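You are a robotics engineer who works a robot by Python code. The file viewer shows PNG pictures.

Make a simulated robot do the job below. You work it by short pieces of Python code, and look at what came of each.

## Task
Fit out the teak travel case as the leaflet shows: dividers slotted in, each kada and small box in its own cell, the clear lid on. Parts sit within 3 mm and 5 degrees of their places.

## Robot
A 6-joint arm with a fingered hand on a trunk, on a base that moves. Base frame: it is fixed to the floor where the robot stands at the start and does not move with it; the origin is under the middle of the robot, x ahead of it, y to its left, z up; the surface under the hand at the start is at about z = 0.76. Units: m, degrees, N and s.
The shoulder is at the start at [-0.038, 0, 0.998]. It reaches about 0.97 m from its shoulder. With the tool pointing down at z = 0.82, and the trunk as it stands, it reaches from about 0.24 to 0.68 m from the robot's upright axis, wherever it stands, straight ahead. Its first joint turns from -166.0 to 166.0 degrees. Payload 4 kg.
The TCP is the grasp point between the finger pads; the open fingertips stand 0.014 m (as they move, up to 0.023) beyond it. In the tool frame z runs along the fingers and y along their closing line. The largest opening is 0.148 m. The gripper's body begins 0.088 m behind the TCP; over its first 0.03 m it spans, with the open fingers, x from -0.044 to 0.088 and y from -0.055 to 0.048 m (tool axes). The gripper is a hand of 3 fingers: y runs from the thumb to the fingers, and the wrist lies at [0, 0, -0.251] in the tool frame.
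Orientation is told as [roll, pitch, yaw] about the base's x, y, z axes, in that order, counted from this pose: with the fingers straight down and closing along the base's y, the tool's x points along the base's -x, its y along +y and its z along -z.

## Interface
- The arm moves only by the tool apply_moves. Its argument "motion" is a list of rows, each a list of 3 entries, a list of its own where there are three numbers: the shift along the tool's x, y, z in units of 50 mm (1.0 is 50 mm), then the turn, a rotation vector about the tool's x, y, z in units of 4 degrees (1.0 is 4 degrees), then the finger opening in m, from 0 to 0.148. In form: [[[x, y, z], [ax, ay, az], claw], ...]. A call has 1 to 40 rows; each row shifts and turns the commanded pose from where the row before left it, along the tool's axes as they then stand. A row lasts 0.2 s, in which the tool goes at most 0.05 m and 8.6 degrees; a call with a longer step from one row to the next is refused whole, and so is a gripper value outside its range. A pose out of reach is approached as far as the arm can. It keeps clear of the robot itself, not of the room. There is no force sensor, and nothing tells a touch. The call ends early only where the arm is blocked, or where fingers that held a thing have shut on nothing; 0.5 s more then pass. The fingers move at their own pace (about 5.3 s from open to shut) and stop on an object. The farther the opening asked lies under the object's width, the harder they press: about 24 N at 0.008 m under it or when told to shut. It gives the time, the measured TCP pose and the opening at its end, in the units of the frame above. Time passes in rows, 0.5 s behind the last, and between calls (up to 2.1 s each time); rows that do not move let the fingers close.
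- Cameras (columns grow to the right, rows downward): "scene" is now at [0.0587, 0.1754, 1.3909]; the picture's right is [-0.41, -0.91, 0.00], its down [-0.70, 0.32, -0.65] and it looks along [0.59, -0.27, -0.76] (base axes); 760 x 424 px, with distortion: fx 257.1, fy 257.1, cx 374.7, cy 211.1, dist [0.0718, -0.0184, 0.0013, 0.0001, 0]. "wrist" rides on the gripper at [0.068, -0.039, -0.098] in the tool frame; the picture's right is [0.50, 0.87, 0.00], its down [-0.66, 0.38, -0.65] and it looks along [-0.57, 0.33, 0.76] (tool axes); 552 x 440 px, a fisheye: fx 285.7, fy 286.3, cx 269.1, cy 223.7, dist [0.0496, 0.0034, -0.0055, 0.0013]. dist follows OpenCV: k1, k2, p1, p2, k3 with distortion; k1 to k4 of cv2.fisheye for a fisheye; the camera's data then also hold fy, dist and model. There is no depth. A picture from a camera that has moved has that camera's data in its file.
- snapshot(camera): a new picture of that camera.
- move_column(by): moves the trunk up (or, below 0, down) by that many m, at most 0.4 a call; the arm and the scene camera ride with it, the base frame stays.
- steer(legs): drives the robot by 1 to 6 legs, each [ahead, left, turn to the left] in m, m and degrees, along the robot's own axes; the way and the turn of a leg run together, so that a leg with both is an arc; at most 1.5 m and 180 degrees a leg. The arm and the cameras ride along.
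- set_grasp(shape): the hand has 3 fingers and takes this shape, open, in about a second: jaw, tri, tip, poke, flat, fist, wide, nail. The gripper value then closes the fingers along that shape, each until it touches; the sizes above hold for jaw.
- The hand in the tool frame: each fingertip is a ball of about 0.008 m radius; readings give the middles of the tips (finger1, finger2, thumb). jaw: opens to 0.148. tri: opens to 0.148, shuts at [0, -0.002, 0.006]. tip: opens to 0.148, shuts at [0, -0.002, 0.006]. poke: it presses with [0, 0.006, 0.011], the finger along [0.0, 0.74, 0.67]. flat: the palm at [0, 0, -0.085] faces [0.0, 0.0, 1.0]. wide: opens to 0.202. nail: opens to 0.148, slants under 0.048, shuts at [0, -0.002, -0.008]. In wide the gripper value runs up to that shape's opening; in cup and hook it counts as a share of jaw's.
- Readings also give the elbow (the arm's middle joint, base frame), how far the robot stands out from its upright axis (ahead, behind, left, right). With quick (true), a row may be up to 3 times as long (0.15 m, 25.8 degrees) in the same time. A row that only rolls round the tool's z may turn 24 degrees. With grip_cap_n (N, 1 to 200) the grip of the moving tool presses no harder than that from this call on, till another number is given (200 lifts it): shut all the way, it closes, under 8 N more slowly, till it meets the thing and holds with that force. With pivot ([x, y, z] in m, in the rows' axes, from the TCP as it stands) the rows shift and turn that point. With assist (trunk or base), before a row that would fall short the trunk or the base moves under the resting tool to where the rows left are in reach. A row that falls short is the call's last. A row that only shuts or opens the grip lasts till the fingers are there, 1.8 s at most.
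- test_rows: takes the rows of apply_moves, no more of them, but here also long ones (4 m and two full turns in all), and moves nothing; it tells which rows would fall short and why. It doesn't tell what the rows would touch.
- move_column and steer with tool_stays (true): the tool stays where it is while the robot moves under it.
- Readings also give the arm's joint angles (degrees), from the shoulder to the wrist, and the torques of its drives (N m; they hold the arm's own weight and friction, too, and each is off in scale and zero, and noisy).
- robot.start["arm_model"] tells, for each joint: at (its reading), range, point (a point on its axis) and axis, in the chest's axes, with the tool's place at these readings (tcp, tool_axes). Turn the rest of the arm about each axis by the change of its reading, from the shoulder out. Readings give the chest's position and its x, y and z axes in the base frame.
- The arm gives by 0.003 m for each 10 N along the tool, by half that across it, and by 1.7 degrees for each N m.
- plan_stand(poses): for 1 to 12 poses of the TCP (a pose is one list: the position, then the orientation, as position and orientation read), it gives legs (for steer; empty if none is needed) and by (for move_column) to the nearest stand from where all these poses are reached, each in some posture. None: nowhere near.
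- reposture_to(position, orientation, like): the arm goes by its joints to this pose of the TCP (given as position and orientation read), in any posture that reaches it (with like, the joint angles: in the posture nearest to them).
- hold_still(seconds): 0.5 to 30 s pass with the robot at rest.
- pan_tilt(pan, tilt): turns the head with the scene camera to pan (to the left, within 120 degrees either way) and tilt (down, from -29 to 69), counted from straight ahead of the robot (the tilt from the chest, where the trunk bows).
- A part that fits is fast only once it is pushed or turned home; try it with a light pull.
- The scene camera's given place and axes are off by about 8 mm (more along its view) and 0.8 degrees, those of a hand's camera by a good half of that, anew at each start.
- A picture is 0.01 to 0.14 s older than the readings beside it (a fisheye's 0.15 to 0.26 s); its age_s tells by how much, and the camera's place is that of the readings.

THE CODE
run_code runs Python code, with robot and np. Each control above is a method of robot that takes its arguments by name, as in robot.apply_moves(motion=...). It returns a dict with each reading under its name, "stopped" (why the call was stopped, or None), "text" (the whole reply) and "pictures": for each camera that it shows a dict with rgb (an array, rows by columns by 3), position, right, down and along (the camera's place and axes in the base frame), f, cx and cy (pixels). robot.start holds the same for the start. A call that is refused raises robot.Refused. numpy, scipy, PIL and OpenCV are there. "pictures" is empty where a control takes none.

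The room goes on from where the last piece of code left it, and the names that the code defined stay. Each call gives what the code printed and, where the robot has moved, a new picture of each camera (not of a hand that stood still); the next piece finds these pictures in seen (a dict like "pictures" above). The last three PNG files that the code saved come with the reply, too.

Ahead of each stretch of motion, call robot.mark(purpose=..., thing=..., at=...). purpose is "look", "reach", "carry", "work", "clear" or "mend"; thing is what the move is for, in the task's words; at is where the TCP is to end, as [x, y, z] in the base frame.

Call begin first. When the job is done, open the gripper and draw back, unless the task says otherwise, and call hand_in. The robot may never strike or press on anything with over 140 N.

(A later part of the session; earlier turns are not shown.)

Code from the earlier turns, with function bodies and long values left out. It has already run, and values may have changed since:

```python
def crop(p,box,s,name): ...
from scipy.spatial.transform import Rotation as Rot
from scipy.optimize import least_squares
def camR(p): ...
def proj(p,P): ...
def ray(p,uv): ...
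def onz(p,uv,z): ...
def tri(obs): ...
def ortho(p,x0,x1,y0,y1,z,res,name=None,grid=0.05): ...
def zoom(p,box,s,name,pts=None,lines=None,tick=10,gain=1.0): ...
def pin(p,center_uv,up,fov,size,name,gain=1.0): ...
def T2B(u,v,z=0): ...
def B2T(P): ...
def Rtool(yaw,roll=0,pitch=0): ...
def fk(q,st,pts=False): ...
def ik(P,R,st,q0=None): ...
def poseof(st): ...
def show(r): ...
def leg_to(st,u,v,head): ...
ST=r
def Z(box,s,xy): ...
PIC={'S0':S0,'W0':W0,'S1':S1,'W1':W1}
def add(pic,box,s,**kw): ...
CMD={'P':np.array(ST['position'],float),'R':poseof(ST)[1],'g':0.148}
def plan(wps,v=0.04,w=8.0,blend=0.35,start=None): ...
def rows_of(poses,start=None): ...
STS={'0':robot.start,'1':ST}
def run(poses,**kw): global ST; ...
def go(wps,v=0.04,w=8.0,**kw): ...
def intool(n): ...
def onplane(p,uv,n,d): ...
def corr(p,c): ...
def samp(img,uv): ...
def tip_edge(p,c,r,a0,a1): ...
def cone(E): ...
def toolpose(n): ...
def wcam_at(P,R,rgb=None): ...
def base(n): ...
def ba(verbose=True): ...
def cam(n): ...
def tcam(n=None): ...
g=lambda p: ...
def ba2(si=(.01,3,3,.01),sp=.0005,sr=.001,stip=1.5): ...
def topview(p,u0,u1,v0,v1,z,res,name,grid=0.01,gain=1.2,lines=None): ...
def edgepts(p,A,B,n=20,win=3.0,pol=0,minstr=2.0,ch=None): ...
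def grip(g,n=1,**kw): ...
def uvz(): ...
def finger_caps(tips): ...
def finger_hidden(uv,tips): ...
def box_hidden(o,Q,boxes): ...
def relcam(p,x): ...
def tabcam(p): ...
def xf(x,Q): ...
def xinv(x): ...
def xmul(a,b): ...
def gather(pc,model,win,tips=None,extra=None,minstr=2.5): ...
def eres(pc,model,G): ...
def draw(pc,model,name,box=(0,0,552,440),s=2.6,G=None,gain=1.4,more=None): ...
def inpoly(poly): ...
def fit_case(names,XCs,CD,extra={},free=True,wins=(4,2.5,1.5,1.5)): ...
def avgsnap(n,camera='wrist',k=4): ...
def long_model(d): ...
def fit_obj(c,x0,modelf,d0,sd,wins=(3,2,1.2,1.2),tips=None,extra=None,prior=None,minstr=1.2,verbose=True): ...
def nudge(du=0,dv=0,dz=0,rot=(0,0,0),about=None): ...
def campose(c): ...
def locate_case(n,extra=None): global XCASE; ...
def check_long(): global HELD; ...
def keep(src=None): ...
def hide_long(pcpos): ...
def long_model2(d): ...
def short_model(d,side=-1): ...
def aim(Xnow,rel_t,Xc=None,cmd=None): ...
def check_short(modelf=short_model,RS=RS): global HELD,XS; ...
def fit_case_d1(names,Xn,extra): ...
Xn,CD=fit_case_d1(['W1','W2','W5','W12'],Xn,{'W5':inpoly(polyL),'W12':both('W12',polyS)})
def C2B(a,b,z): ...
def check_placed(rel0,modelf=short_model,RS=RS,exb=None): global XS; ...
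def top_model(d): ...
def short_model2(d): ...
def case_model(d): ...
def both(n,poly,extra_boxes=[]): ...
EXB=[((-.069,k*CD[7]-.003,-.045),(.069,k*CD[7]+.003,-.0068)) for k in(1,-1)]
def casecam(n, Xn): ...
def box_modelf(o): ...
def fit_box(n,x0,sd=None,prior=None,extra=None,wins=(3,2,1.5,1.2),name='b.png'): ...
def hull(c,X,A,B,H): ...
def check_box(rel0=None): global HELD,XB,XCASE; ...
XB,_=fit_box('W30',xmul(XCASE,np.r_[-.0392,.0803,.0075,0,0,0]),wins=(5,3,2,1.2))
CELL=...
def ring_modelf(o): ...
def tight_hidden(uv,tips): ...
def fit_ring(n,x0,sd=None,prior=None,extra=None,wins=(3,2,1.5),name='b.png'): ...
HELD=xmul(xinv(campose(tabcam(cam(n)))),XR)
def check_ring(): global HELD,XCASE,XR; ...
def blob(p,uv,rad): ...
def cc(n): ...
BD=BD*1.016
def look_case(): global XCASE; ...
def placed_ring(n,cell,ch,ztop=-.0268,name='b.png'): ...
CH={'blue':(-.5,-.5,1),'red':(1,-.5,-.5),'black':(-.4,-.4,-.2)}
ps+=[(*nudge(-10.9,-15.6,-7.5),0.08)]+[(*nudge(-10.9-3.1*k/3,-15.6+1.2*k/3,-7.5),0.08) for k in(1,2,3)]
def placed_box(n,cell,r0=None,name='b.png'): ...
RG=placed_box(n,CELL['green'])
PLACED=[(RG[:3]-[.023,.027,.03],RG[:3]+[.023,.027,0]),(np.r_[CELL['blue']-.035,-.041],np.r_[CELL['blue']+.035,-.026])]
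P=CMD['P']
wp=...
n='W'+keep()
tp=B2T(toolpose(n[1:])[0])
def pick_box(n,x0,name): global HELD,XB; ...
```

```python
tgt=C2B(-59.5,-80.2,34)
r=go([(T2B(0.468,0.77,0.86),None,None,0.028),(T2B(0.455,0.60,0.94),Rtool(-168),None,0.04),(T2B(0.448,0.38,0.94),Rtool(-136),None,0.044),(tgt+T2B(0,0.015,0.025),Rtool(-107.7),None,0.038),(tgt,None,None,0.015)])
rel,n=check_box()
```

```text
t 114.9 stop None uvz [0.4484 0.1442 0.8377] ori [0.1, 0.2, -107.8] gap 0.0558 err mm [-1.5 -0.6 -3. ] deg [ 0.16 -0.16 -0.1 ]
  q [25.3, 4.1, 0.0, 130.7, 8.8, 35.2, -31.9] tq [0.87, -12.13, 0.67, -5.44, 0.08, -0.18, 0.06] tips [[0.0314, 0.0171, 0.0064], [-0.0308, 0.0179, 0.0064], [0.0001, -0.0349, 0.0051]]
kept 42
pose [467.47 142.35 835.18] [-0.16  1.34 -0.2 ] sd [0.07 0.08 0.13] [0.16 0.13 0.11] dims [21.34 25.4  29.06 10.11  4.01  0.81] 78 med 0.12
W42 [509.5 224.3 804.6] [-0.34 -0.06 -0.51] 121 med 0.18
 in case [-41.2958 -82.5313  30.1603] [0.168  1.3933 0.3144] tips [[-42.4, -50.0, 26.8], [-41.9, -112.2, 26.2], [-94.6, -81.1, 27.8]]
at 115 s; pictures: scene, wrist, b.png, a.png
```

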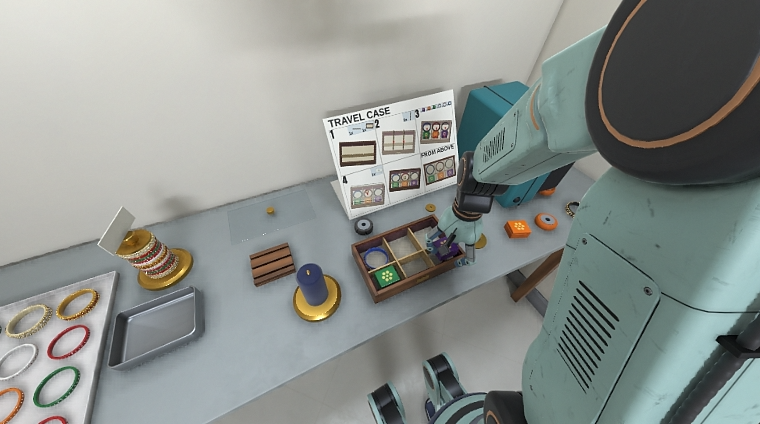

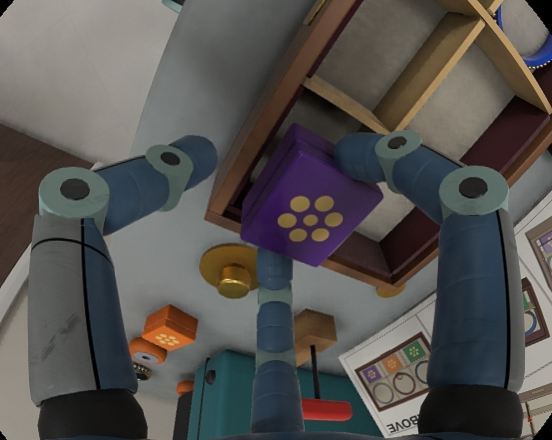

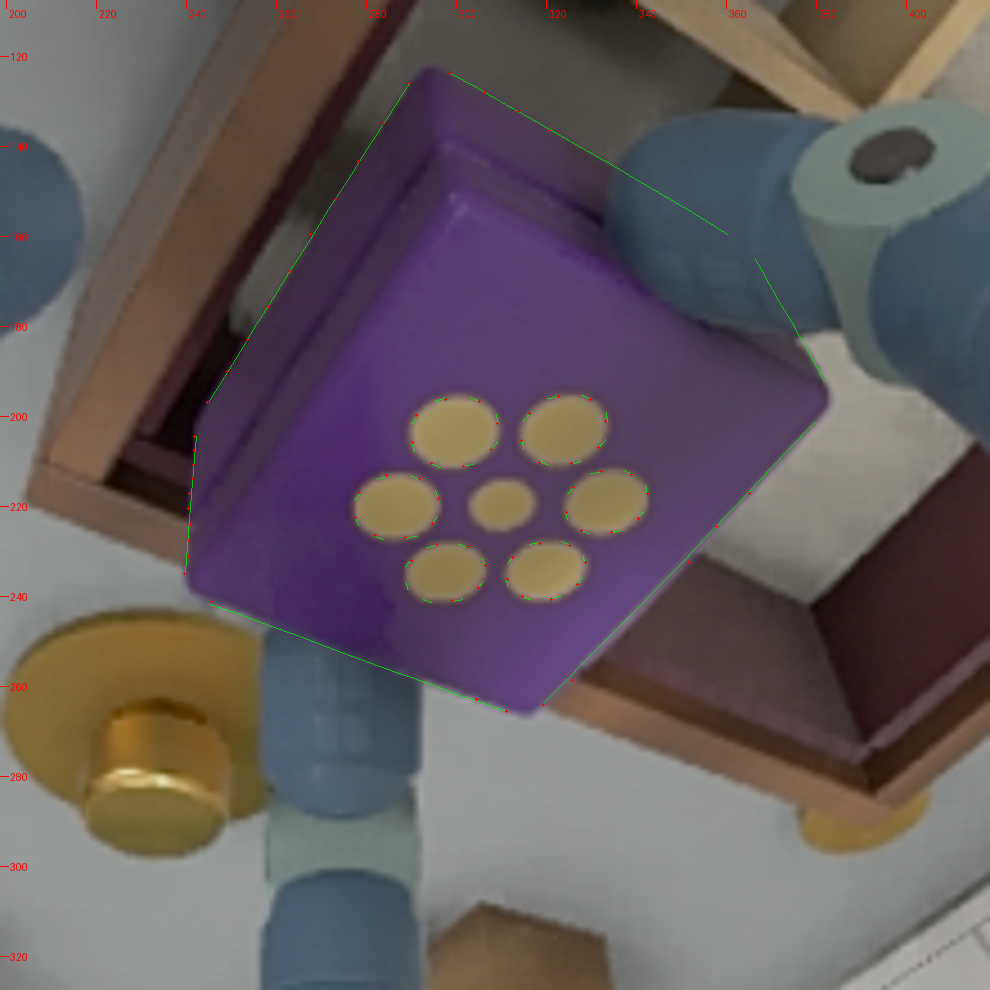

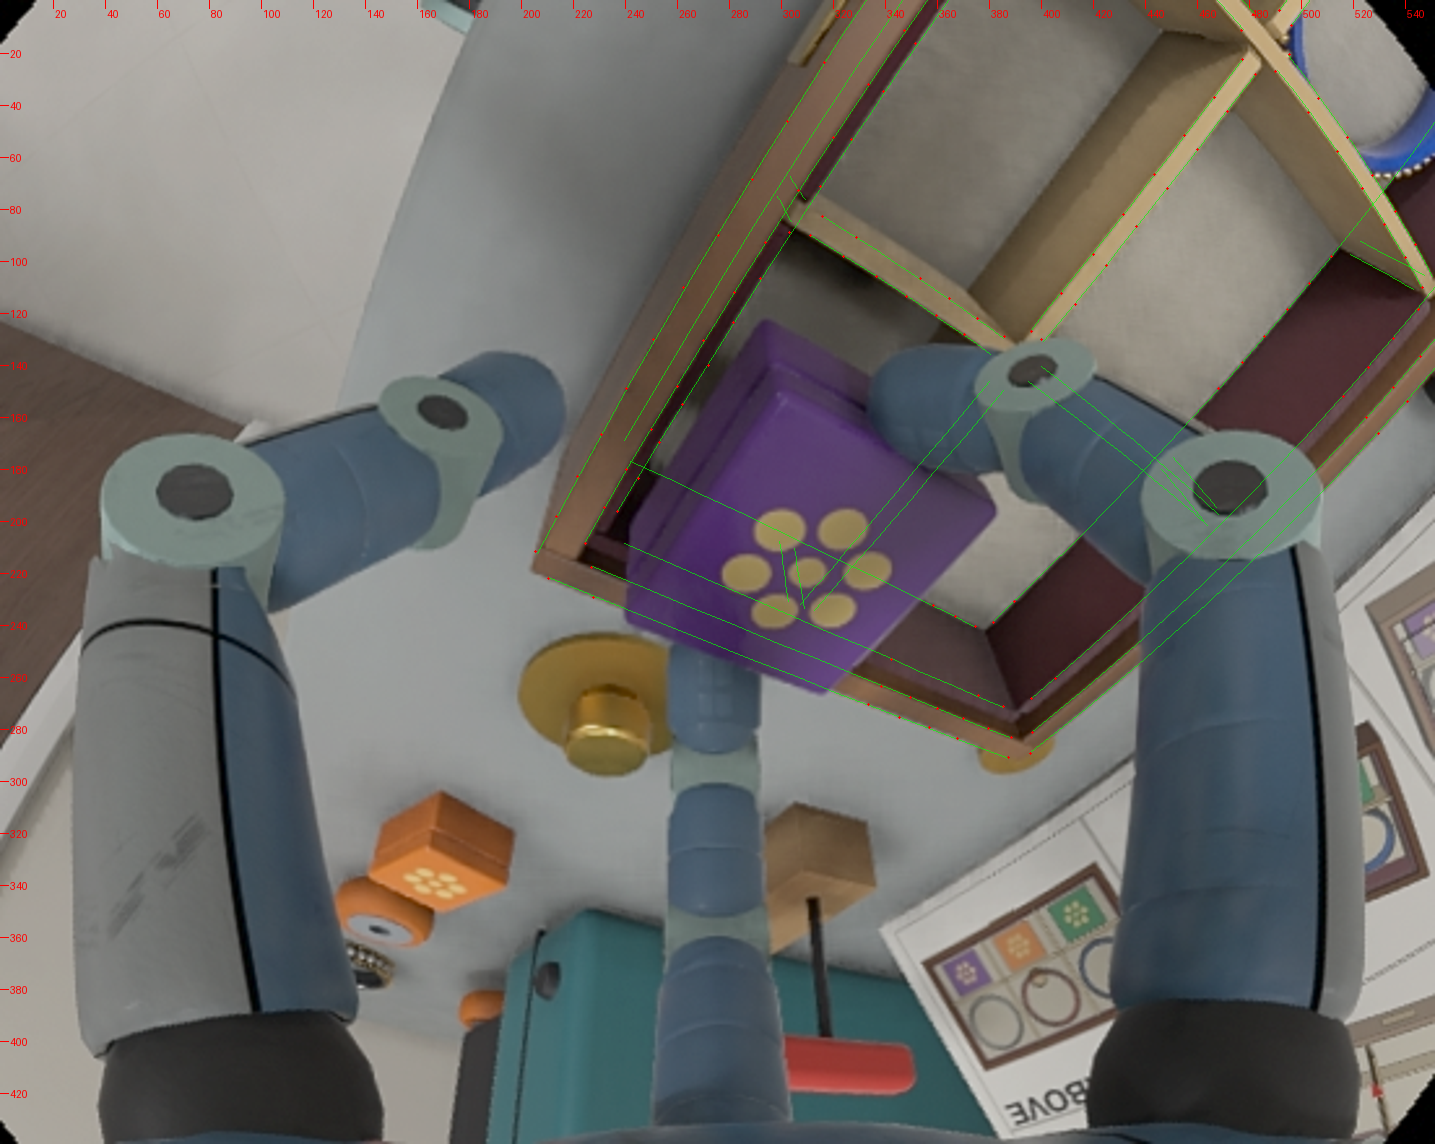

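```python
def lower_box(rel,name):
    du=(-.0431-rel[0])*1000; dv=(CELL[name][1]-rel[1])*1000; dz=(.0072-rel[2])*1000; rot=(0,0,-np.degrees(rel[5]))
    go([(*nudge(du*.5,dv,-7,rot),0.066,0.004),(*nudge(du,dv,dz,rot),0.066,0.007)]); return check_box()
def release_box(rel,name):
    du=np.clip((-.0421-rel[0])*1000,-2.5,1.5); dv=np.clip((CELL[name][1]-rel[1])*1000,-2,2); print(du,dv)
    P,R=nudge(du,dv,0.5); robot.mark(purpose='clear',thing=name+' box',at=(P+[0,0,0.03]).tolist())
    run([(P,R,0.066),(P,R,0.073)]); n=look_case(); return placed_box(n,CELL[name])
rel,n=lower_box(rel,'purple')
```

```text
t 117.2 stop None uvz [0.4489 0.1462 0.8173] ori [0.1, 0.2, -107.8] gap 0.0658 err mm [ 0.8 -0.4 -0.4] deg [ 0.16 -0.16  0.21]
  q [24.9, 6.9, 0.0, 132.1, 9.7, 31.0, -32.5] tq [1.31, -12.47, 0.66, -5.68, 0.08, -0.13, 0.04] tips [[0.0354, 0.0197, 0.0063], [-0.0348, 0.0202, 0.0046], [0.0005, -0.0412, 0.0062]]
kept 43
pose [469.44 141.78 810.93] [-4.29  0.71 -1.68] sd [0.14 0.14 0.18] [0.27 0.26 0.16] dims [21.34 25.4  29.06 10.11  4.01  0.81] 45 med 0.31
W43 [510.8 223.9 806.7] [-0.09 -0.04 -0.32] 101 med 0.15
 in case [-40.9317 -82.3864   4.0708] [-4.203   0.7379 -1.3516] tips [[-41.6, -43.0, 3.5], [-41.8, -113.3, 4.9], [-102.9, -77.4, 3.4]]
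at 117 s; pictures: scene, wrist, b.png, a.png
```

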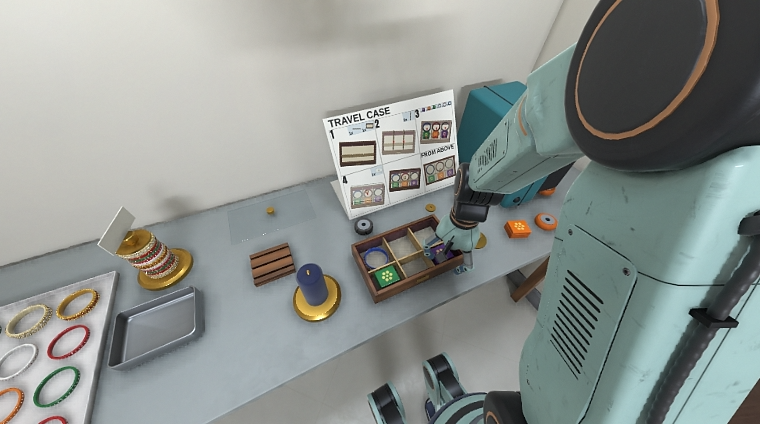

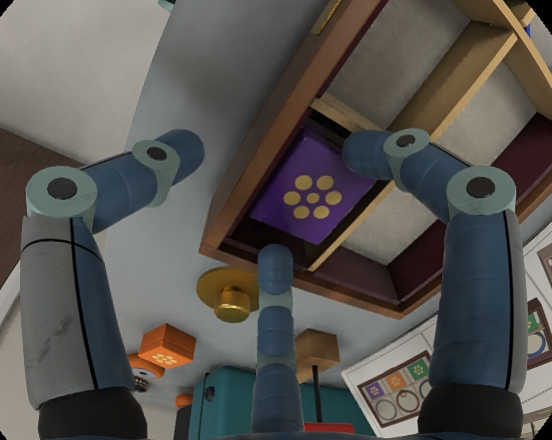

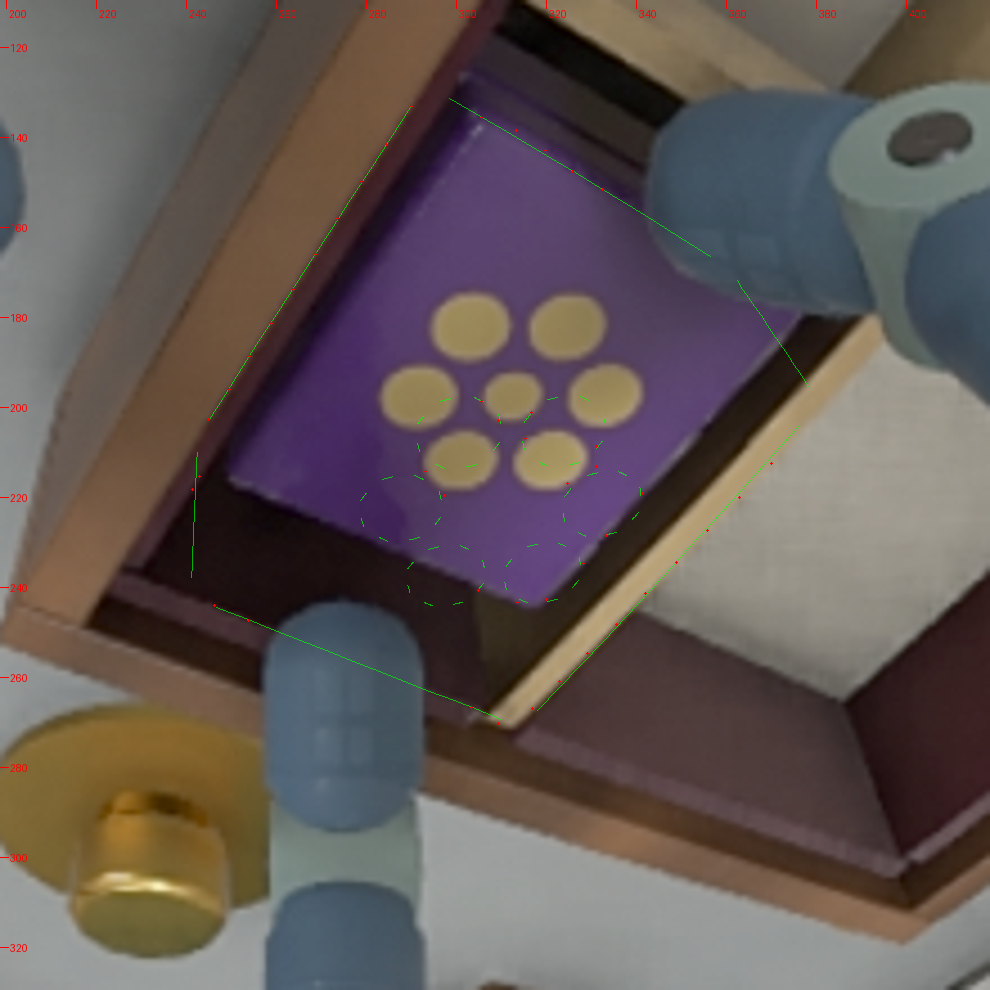

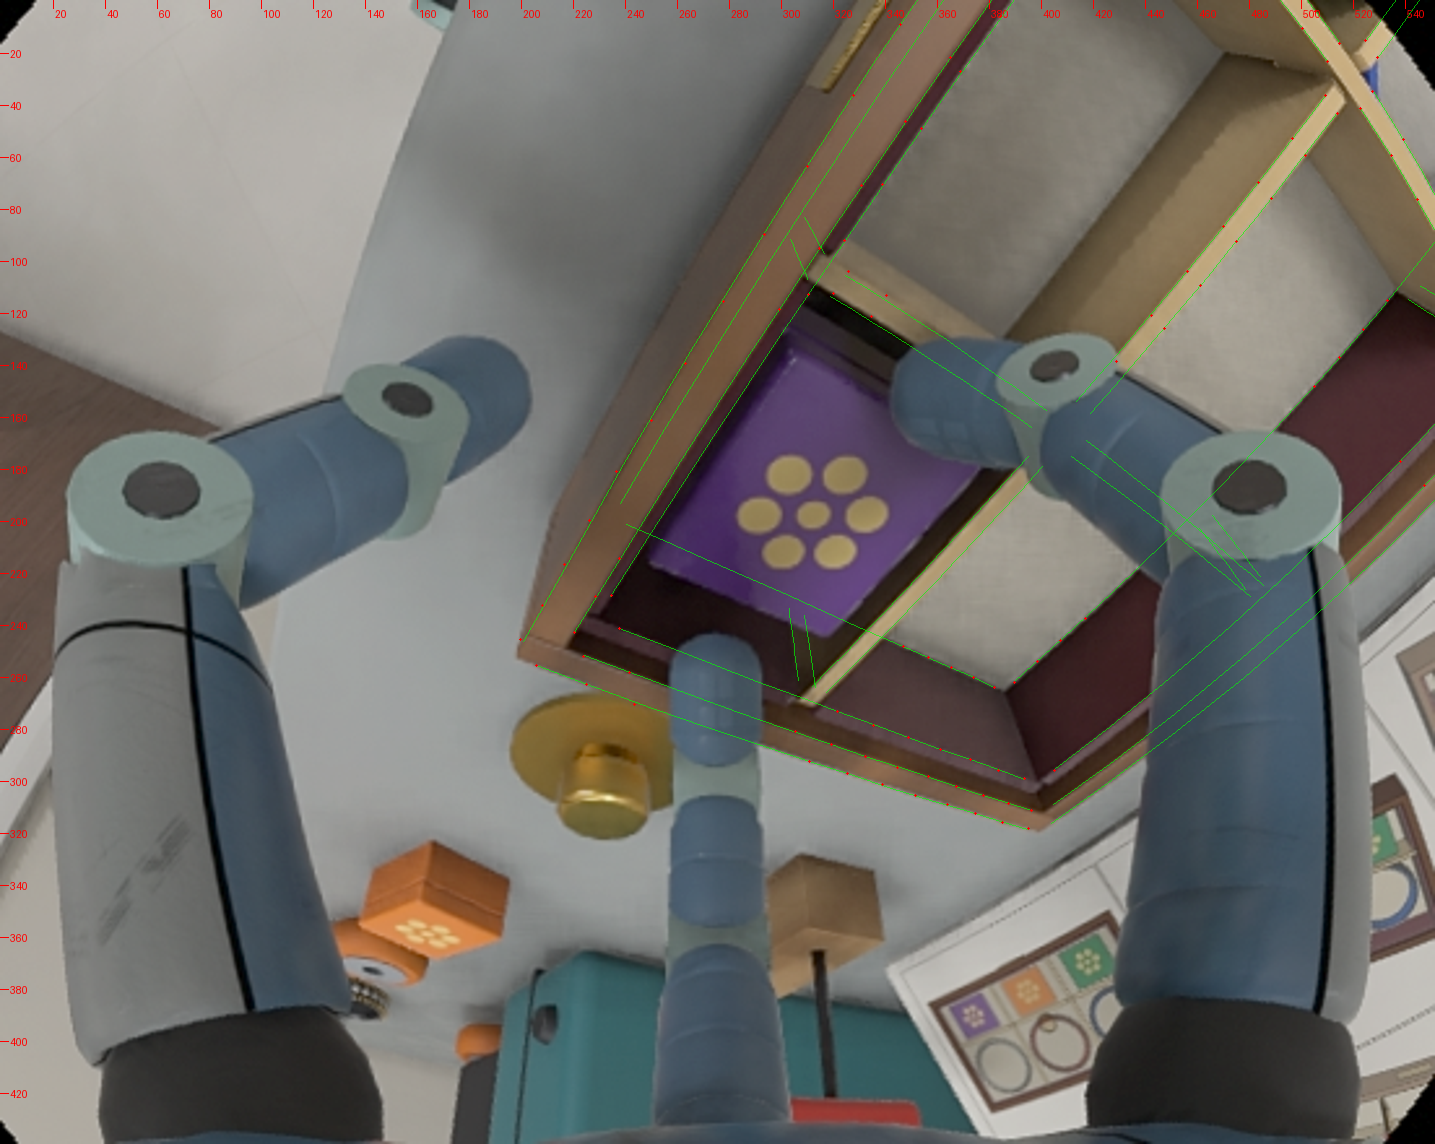

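```python
PLACED.append((np.r_[CELL['purple']-[.024,.028],-.041],np.r_[CELL['purple']+[.024,.028],-.0117]))
n=look_case(); RP=placed_box(n,CELL['purple']); NPU=n
zoom(PIC[n],(345,335,450,435),10,'c.png',gain=1.2)
```

```text
kept 44
W44 [510.8 224.  806.8] [-0.12 -0.04 -0.31] 121 med 0.15
 tcp [-61.7 -78.3   9.6] tips [[-41.6, -43.1, 3.5], [-41.8, -113.3, 4.8], [-102.9, -77.4, 3.3]]
box off centre mm [0.77 1.4 ] yaw 0.05 66 med 0.164856926734376
at 117 s; pictures: a.png, b.png, c.png
```

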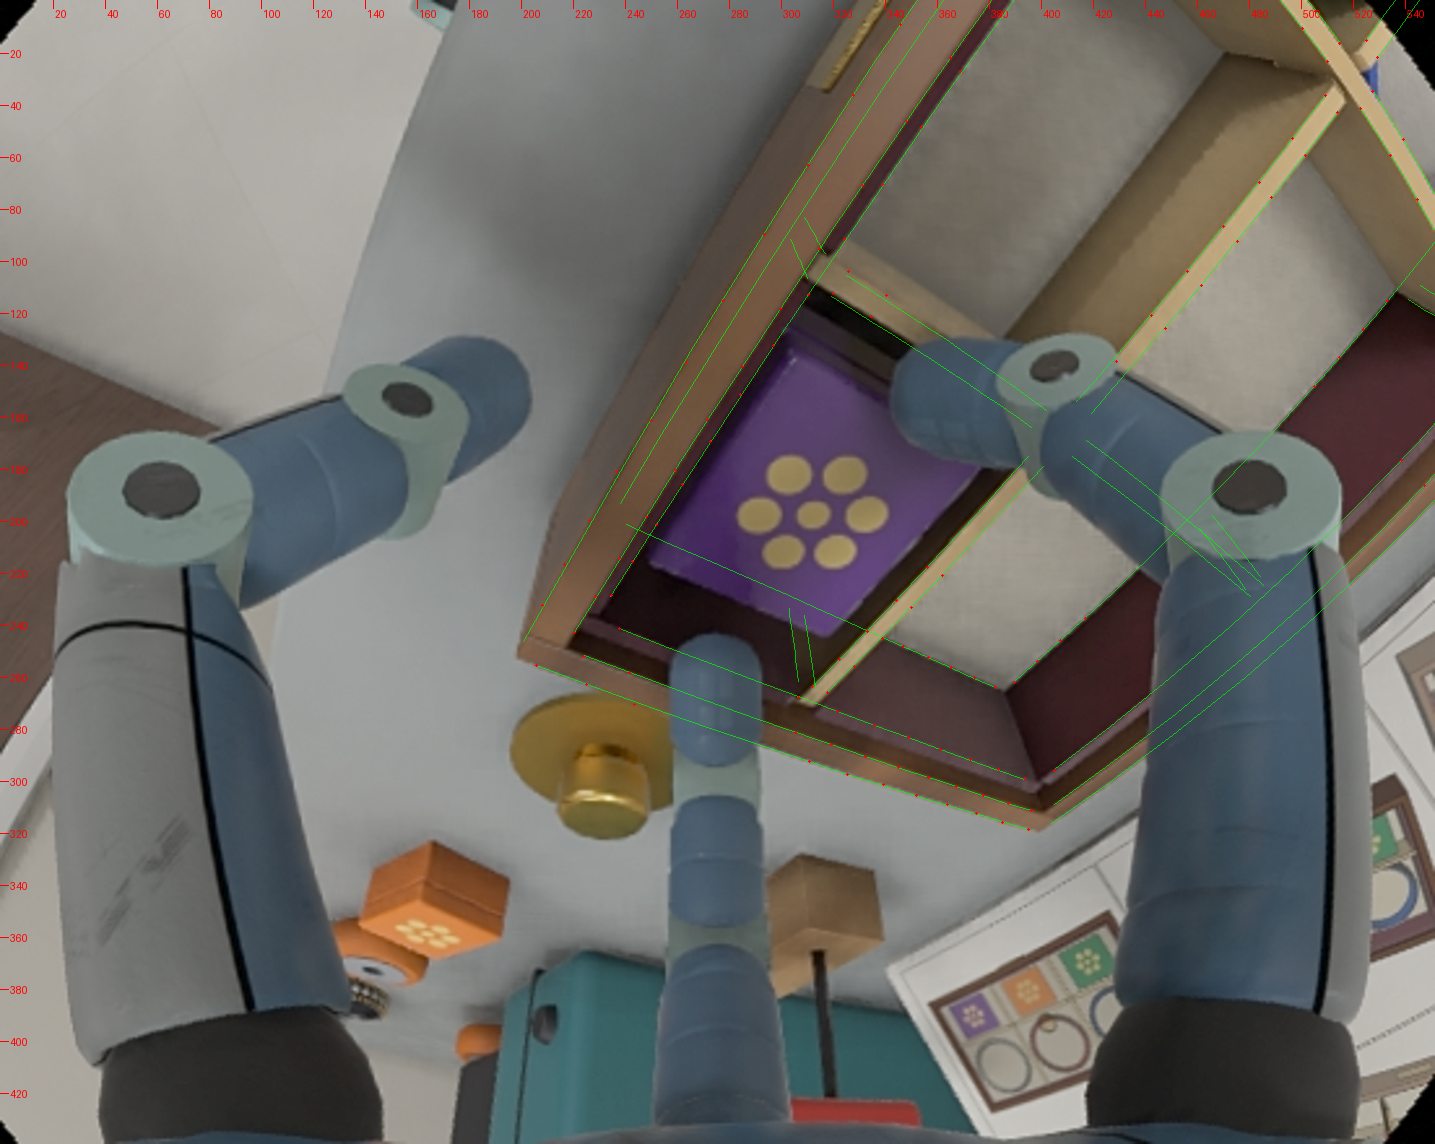

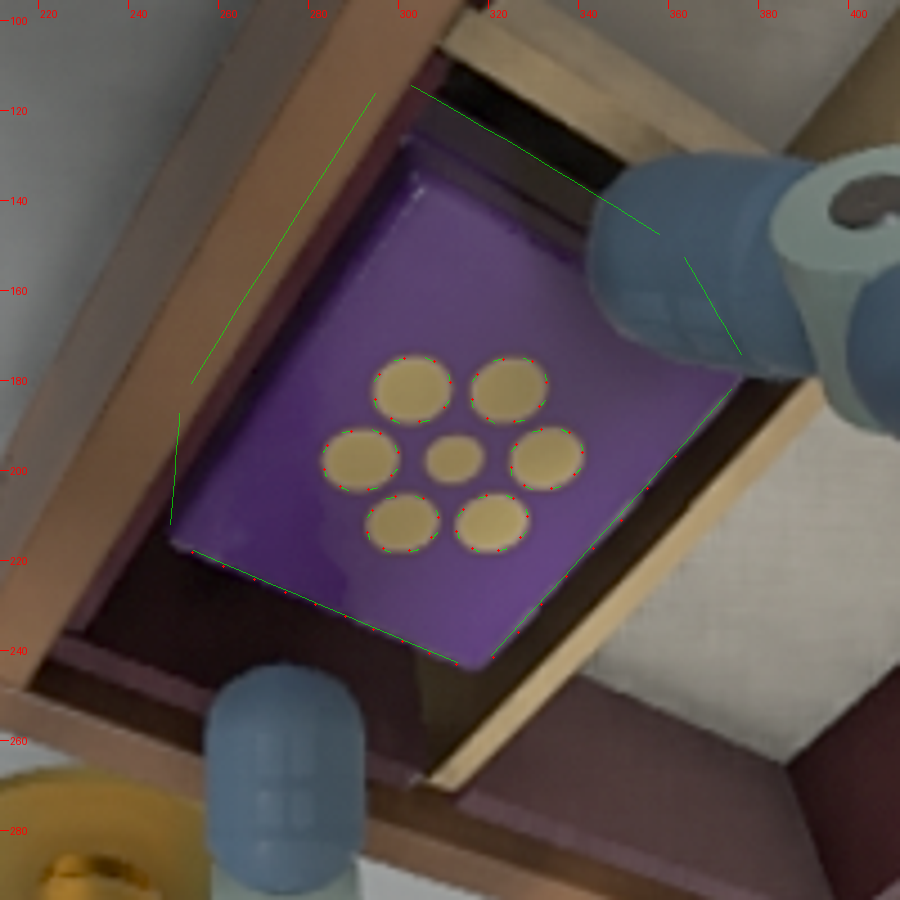

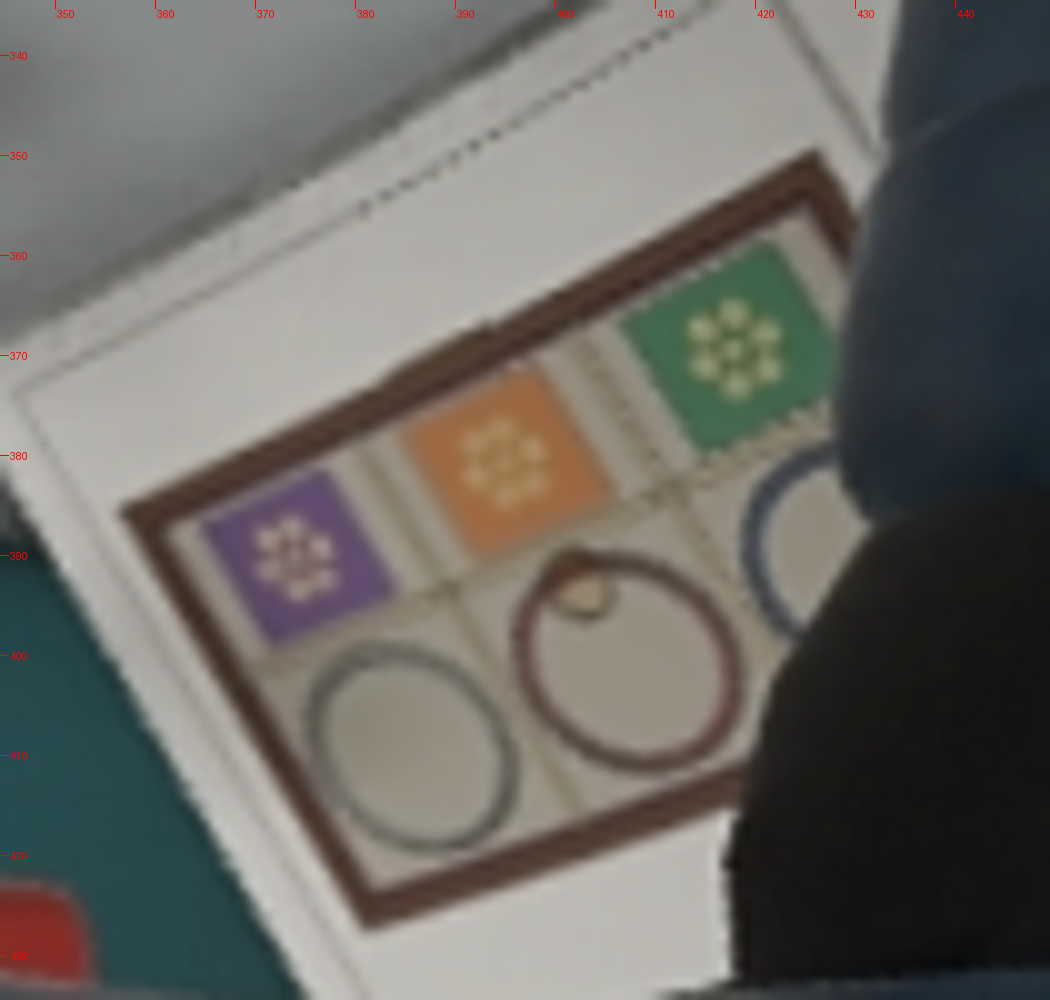

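```python
import inspect
print(uvz(), ST.keys())
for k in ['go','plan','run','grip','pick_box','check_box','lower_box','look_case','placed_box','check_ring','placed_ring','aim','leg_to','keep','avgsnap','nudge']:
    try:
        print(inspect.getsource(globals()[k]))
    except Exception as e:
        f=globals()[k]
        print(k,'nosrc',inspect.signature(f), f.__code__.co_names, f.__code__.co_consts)
print(ST['text'])
```

```text
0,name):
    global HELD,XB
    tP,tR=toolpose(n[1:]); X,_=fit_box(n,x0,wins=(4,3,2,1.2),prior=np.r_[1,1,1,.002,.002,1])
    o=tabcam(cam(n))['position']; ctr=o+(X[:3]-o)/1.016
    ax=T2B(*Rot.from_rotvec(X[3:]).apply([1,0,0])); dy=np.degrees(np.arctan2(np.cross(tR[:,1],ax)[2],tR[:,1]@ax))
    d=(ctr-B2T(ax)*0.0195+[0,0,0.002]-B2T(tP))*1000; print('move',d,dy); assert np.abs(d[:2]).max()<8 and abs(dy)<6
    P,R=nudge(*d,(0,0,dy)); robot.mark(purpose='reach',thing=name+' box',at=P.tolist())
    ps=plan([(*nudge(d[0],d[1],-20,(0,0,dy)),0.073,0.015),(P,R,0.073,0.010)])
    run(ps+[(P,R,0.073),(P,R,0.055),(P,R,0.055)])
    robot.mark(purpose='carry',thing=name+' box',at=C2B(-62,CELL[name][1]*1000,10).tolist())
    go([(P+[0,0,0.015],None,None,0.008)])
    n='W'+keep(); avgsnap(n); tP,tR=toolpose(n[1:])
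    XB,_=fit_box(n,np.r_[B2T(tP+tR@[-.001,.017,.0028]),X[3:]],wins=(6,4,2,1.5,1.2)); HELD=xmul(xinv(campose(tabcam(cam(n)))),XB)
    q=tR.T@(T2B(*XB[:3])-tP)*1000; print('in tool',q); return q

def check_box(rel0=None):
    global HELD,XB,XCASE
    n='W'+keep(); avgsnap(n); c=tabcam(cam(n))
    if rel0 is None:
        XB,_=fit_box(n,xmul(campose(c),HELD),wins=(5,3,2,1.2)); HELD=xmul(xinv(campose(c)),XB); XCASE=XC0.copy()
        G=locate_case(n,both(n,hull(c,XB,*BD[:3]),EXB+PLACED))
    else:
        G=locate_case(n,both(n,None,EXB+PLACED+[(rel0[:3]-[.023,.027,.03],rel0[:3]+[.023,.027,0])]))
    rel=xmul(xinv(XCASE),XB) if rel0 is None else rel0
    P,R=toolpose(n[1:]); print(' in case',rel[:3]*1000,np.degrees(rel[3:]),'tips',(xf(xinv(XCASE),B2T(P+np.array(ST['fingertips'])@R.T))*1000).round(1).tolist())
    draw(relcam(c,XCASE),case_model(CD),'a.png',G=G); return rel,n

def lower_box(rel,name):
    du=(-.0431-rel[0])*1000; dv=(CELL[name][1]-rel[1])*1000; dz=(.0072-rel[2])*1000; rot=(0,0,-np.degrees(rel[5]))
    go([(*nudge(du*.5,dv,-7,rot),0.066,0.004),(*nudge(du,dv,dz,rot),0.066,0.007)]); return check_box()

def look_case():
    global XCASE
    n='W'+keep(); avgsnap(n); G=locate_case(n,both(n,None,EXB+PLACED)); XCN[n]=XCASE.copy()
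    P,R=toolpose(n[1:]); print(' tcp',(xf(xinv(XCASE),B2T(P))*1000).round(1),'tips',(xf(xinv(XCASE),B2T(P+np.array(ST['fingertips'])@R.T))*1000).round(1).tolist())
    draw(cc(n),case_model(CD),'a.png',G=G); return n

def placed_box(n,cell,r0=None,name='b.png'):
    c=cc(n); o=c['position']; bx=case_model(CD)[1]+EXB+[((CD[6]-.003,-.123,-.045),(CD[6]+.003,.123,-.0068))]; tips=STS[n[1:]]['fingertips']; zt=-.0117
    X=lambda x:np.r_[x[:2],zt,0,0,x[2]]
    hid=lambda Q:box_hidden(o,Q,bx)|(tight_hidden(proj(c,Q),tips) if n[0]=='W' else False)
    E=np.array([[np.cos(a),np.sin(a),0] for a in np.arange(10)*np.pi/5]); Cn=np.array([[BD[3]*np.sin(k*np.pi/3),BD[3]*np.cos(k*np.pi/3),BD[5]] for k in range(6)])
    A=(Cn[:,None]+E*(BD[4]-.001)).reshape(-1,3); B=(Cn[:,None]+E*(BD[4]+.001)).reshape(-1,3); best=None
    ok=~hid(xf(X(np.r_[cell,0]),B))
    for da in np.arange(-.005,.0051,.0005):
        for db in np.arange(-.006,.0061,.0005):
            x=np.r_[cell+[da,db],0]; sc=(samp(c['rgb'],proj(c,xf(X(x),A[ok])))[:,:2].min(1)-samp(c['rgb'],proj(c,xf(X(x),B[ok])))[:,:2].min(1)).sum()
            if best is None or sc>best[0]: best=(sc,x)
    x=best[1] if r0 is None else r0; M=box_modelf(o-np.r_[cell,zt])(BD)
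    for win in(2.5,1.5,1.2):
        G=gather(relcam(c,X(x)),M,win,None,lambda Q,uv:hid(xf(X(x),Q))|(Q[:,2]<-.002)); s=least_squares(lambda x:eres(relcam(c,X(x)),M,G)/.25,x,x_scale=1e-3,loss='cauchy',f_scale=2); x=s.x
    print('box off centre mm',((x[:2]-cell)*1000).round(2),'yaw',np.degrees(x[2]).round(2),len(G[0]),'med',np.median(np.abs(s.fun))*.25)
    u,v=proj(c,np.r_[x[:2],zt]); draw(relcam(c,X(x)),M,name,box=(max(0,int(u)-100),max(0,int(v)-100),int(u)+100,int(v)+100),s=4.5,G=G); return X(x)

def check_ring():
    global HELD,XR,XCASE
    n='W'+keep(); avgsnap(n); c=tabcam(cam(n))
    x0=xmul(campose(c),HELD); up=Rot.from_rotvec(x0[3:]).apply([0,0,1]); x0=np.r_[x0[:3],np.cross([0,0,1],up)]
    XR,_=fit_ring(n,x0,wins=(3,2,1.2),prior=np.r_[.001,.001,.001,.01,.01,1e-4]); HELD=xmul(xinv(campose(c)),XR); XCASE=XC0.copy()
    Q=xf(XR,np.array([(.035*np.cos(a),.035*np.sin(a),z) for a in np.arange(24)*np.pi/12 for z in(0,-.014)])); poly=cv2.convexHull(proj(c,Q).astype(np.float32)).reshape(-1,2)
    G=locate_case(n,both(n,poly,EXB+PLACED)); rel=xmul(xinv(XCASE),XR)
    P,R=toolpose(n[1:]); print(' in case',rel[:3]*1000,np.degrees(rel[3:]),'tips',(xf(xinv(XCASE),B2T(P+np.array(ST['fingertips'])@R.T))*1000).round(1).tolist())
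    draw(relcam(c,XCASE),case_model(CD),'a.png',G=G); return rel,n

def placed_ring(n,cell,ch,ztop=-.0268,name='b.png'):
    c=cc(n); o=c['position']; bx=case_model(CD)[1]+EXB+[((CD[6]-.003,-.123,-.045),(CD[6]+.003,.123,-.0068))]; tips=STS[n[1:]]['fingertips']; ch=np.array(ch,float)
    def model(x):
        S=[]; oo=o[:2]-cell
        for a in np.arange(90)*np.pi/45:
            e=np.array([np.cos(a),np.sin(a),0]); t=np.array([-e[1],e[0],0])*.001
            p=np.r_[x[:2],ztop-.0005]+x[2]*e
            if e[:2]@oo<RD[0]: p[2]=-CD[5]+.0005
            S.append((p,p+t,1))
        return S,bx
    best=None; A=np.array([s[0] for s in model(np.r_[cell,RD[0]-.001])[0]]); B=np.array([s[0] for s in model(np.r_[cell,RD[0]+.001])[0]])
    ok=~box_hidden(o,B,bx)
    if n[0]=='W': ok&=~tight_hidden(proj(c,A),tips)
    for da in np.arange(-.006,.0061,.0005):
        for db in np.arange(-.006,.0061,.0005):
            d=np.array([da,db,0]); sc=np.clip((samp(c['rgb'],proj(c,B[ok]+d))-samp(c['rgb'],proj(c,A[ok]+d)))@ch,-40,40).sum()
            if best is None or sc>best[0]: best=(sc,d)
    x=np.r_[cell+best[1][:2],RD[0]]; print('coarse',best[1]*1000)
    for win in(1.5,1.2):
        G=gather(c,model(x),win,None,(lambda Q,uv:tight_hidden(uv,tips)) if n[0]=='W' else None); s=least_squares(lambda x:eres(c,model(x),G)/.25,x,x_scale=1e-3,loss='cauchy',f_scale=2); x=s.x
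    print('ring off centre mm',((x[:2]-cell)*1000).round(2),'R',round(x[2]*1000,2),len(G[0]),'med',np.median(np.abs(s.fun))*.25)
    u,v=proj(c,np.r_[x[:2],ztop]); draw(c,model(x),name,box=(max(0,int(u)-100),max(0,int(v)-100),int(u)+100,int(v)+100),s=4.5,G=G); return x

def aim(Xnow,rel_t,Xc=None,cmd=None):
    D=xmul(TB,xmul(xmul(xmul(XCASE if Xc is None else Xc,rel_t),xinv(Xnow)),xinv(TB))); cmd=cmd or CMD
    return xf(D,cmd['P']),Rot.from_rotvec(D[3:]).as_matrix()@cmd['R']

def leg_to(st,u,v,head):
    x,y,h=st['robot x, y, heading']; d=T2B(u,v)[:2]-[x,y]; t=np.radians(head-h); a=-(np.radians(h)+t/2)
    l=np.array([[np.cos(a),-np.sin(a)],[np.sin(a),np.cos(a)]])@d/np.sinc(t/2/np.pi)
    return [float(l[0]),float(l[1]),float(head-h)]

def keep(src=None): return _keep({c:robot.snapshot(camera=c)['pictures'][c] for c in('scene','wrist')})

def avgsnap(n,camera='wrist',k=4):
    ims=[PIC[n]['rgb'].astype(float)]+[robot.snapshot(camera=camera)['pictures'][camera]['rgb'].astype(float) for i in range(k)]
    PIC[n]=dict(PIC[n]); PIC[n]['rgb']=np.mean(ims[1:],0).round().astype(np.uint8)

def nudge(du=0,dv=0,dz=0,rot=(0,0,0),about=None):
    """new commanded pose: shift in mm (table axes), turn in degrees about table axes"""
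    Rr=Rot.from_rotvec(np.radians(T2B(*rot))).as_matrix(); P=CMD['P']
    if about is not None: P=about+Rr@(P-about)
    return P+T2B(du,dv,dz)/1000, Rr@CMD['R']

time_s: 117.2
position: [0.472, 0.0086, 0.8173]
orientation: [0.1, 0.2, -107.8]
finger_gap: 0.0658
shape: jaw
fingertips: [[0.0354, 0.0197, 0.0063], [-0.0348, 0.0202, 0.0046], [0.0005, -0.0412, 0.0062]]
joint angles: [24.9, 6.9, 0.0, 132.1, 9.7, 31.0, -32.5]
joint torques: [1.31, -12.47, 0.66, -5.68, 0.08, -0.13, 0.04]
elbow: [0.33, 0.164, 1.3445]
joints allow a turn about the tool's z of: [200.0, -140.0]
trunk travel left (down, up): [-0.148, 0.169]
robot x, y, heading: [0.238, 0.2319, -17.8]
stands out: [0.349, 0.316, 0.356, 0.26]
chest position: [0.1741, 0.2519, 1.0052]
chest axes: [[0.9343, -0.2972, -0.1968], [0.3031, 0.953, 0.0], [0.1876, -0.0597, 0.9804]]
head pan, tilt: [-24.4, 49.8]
at 117 s; pictures: none, as the robot has not moved
```

```python
print(PLACED, EXB, CH)
n=keep(); print(n)
zoom(PIC['S'+n],(0,0,760,424),2,'a.png'); zoom(PIC['W'+n],(0,0,552,440),2,'b.png')
```

```text
[(array([-0.0619,  0.0534, -0.0417]), array([-0.0159,  0.1074, -0.0117])), (array([-0.0081,  0.0457, -0.041 ]), array([ 0.0619,  0.1157, -0.026 ])), (array([-0.0643, -0.1087, -0.041 ]), array([-0.0163, -0.0527, -0.0117]))] [((-0.069, np.float64(0.037330010683064), -0.045), (0.069, np.float64(0.043330010683064), -0.0068)), ((-0.069, np.float64(-0.043330010683064), -0.045), (0.069, np.float64(-0.037330010683064), -0.0068))] {'blue': (-0.5, -0.5, 1), 'red': (1, -0.5, -0.5), 'black': (-0.4, -0.4, -0.2)}
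kept 45
45
at 117 s; pictures: a.png, b.png
```

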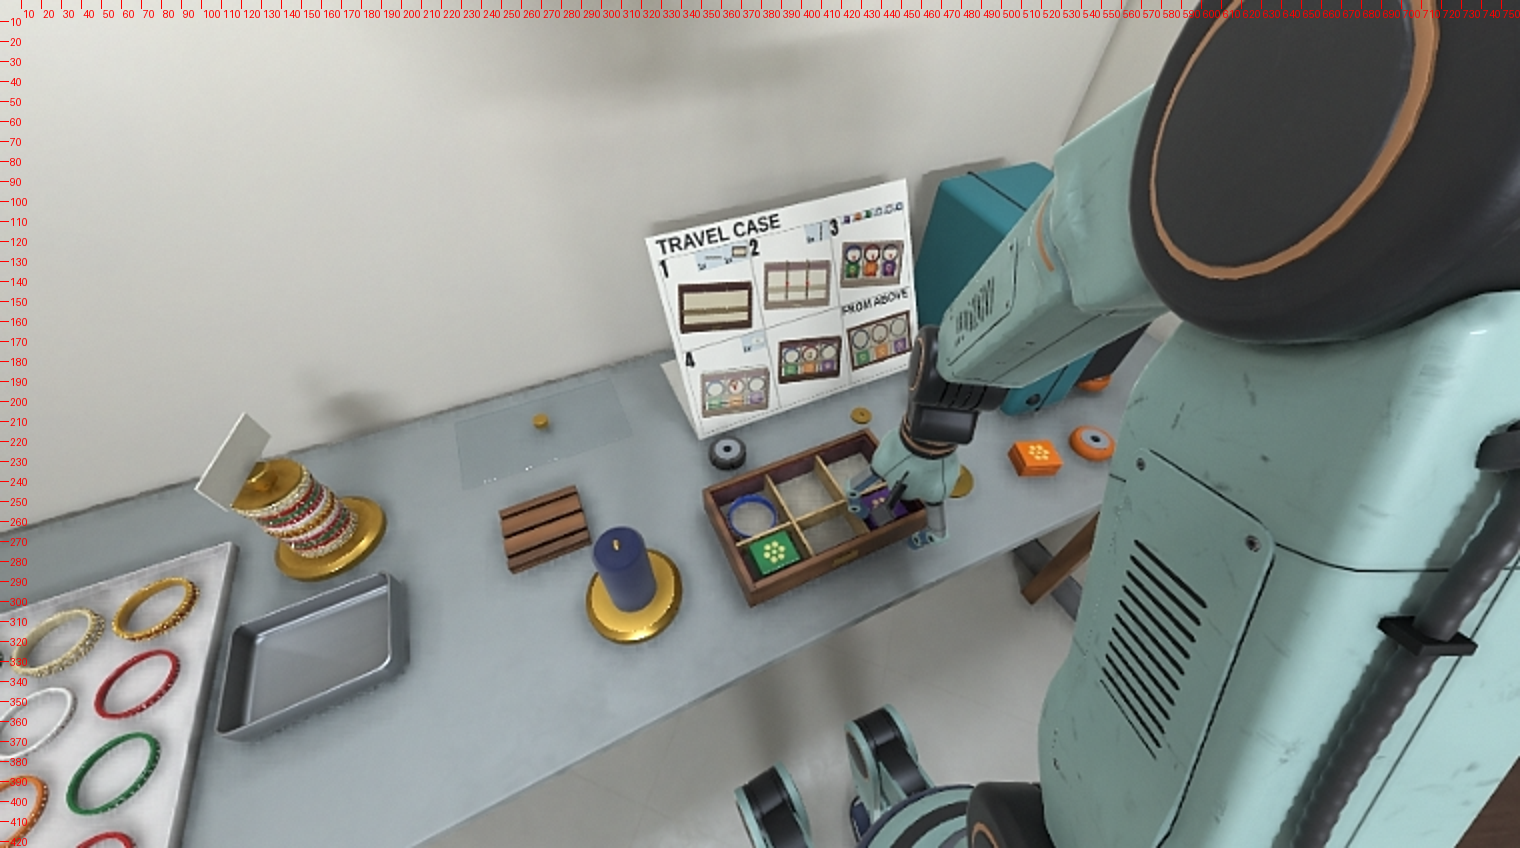

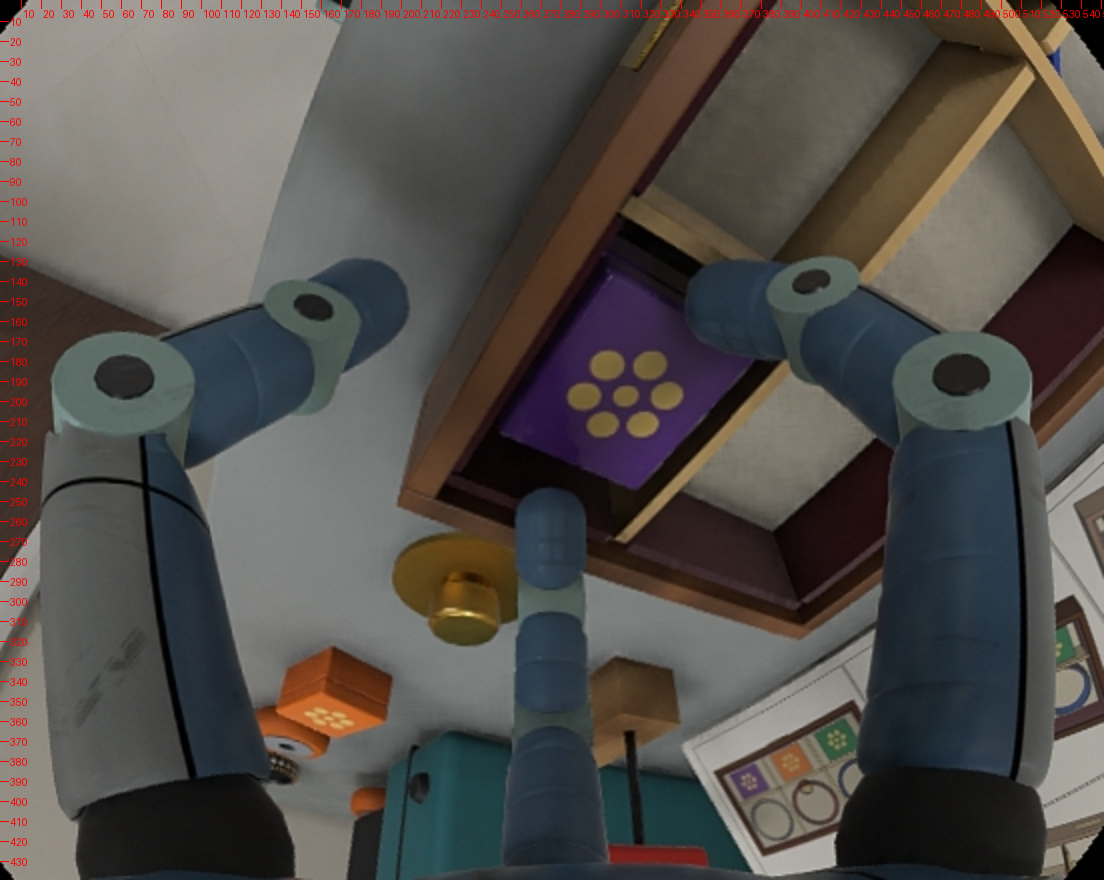

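```python
P1=CMD['P']+np.array([0,0,0.035]); PH=T2B(0.439,-0.1077,0.832)
robot.mark(purpose='reach',thing='orange box',at=T2B(0.439,-0.1077,0.787).tolist())
ps=plan([(P1,None,0.073,0.02),(T2B(0.442,-0.06,0.852),Rtool(-126),0.073),(PH,Rtool(-129),0.073,0.03)])
print(len(ps),robot.test_rows(motion=rows_of(ps))['text'])
run(ps)
n='W'+keep(); avgsnap(n); topview(cam(n),0.40,0.52,-0.175,-0.055,0.7864,0.00014,'a.png')
```

```text
11 every row is in reach
fingertips at the last pose, as now bent (base frame): [[0.426, -0.217, 0.825], [0.382, -0.272, 0.826], [0.357, -0.206, 0.825]]
t 119.8 stop None uvz [ 0.4388 -0.1077  0.8341] ori [-0.1, 0.2, -129.0] gap 0.0735 err mm [-0.2 -0.   2.1] deg [ 0.22 -0.05  0.  ]
  q [53.1, 25.3, 0.0, 101.1, 12.5, 47.6, -39.8] tq [2.35, -19.22, 0.58, -6.4, 0.05, -0.21, 0.04] tips [[0.0387, 0.0234, 0.0055], [-0.0379, 0.0228, 0.0047], [-0.0002, -0.0437, 0.0066]]
kept 46
at 120 s; pictures: scene, wrist, a.png
```

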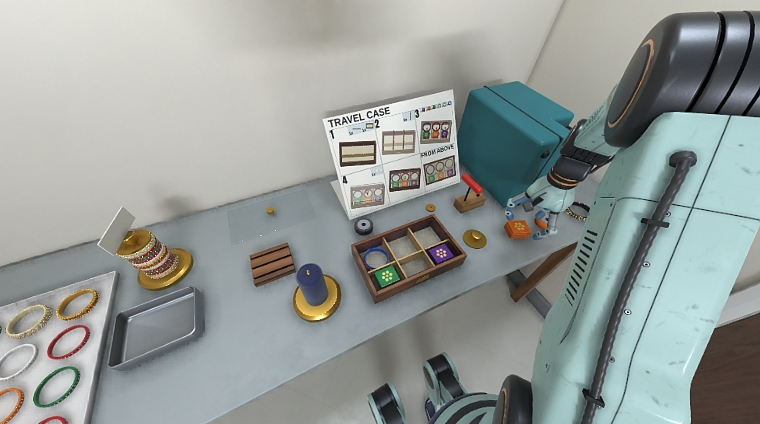

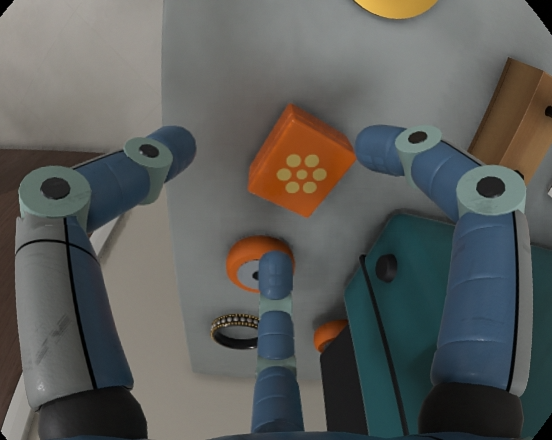

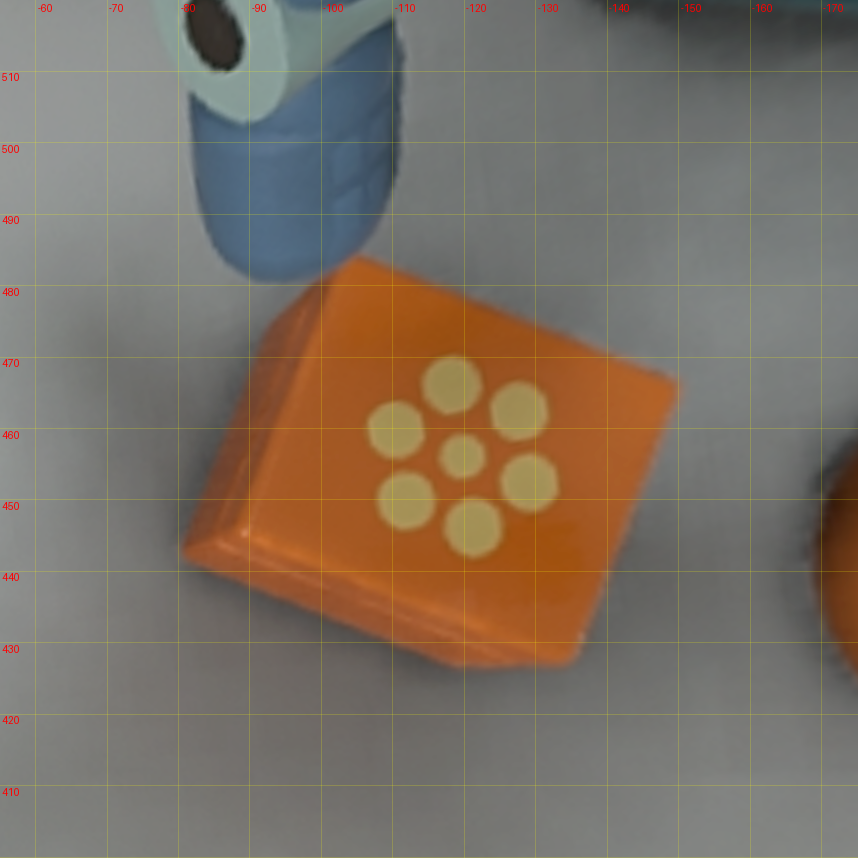

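```python
X,_=fit_box(n,np.r_[0.456,-0.1197,0.785,0,0,np.radians(-21)],wins=(4,3,2,1.2),prior=np.r_[1,1,1,.002,.002,1]); print(X,BD)
```

```text
pose [ 456.17 -119.68  785.66] [  0.     0.75 -21.55] sd [0.04 0.08 0.14] [0.09 0.13 0.11] dims [21.34 25.4  29.06 10.11  4.01  0.81] 99 med 0.09
[ 0.4562 -0.1197  0.7857  0.      0.0131 -0.3761] [0.0213 0.0254 0.0291 0.0101 0.004  0.0008]
at 120 s; pictures: b.png
```

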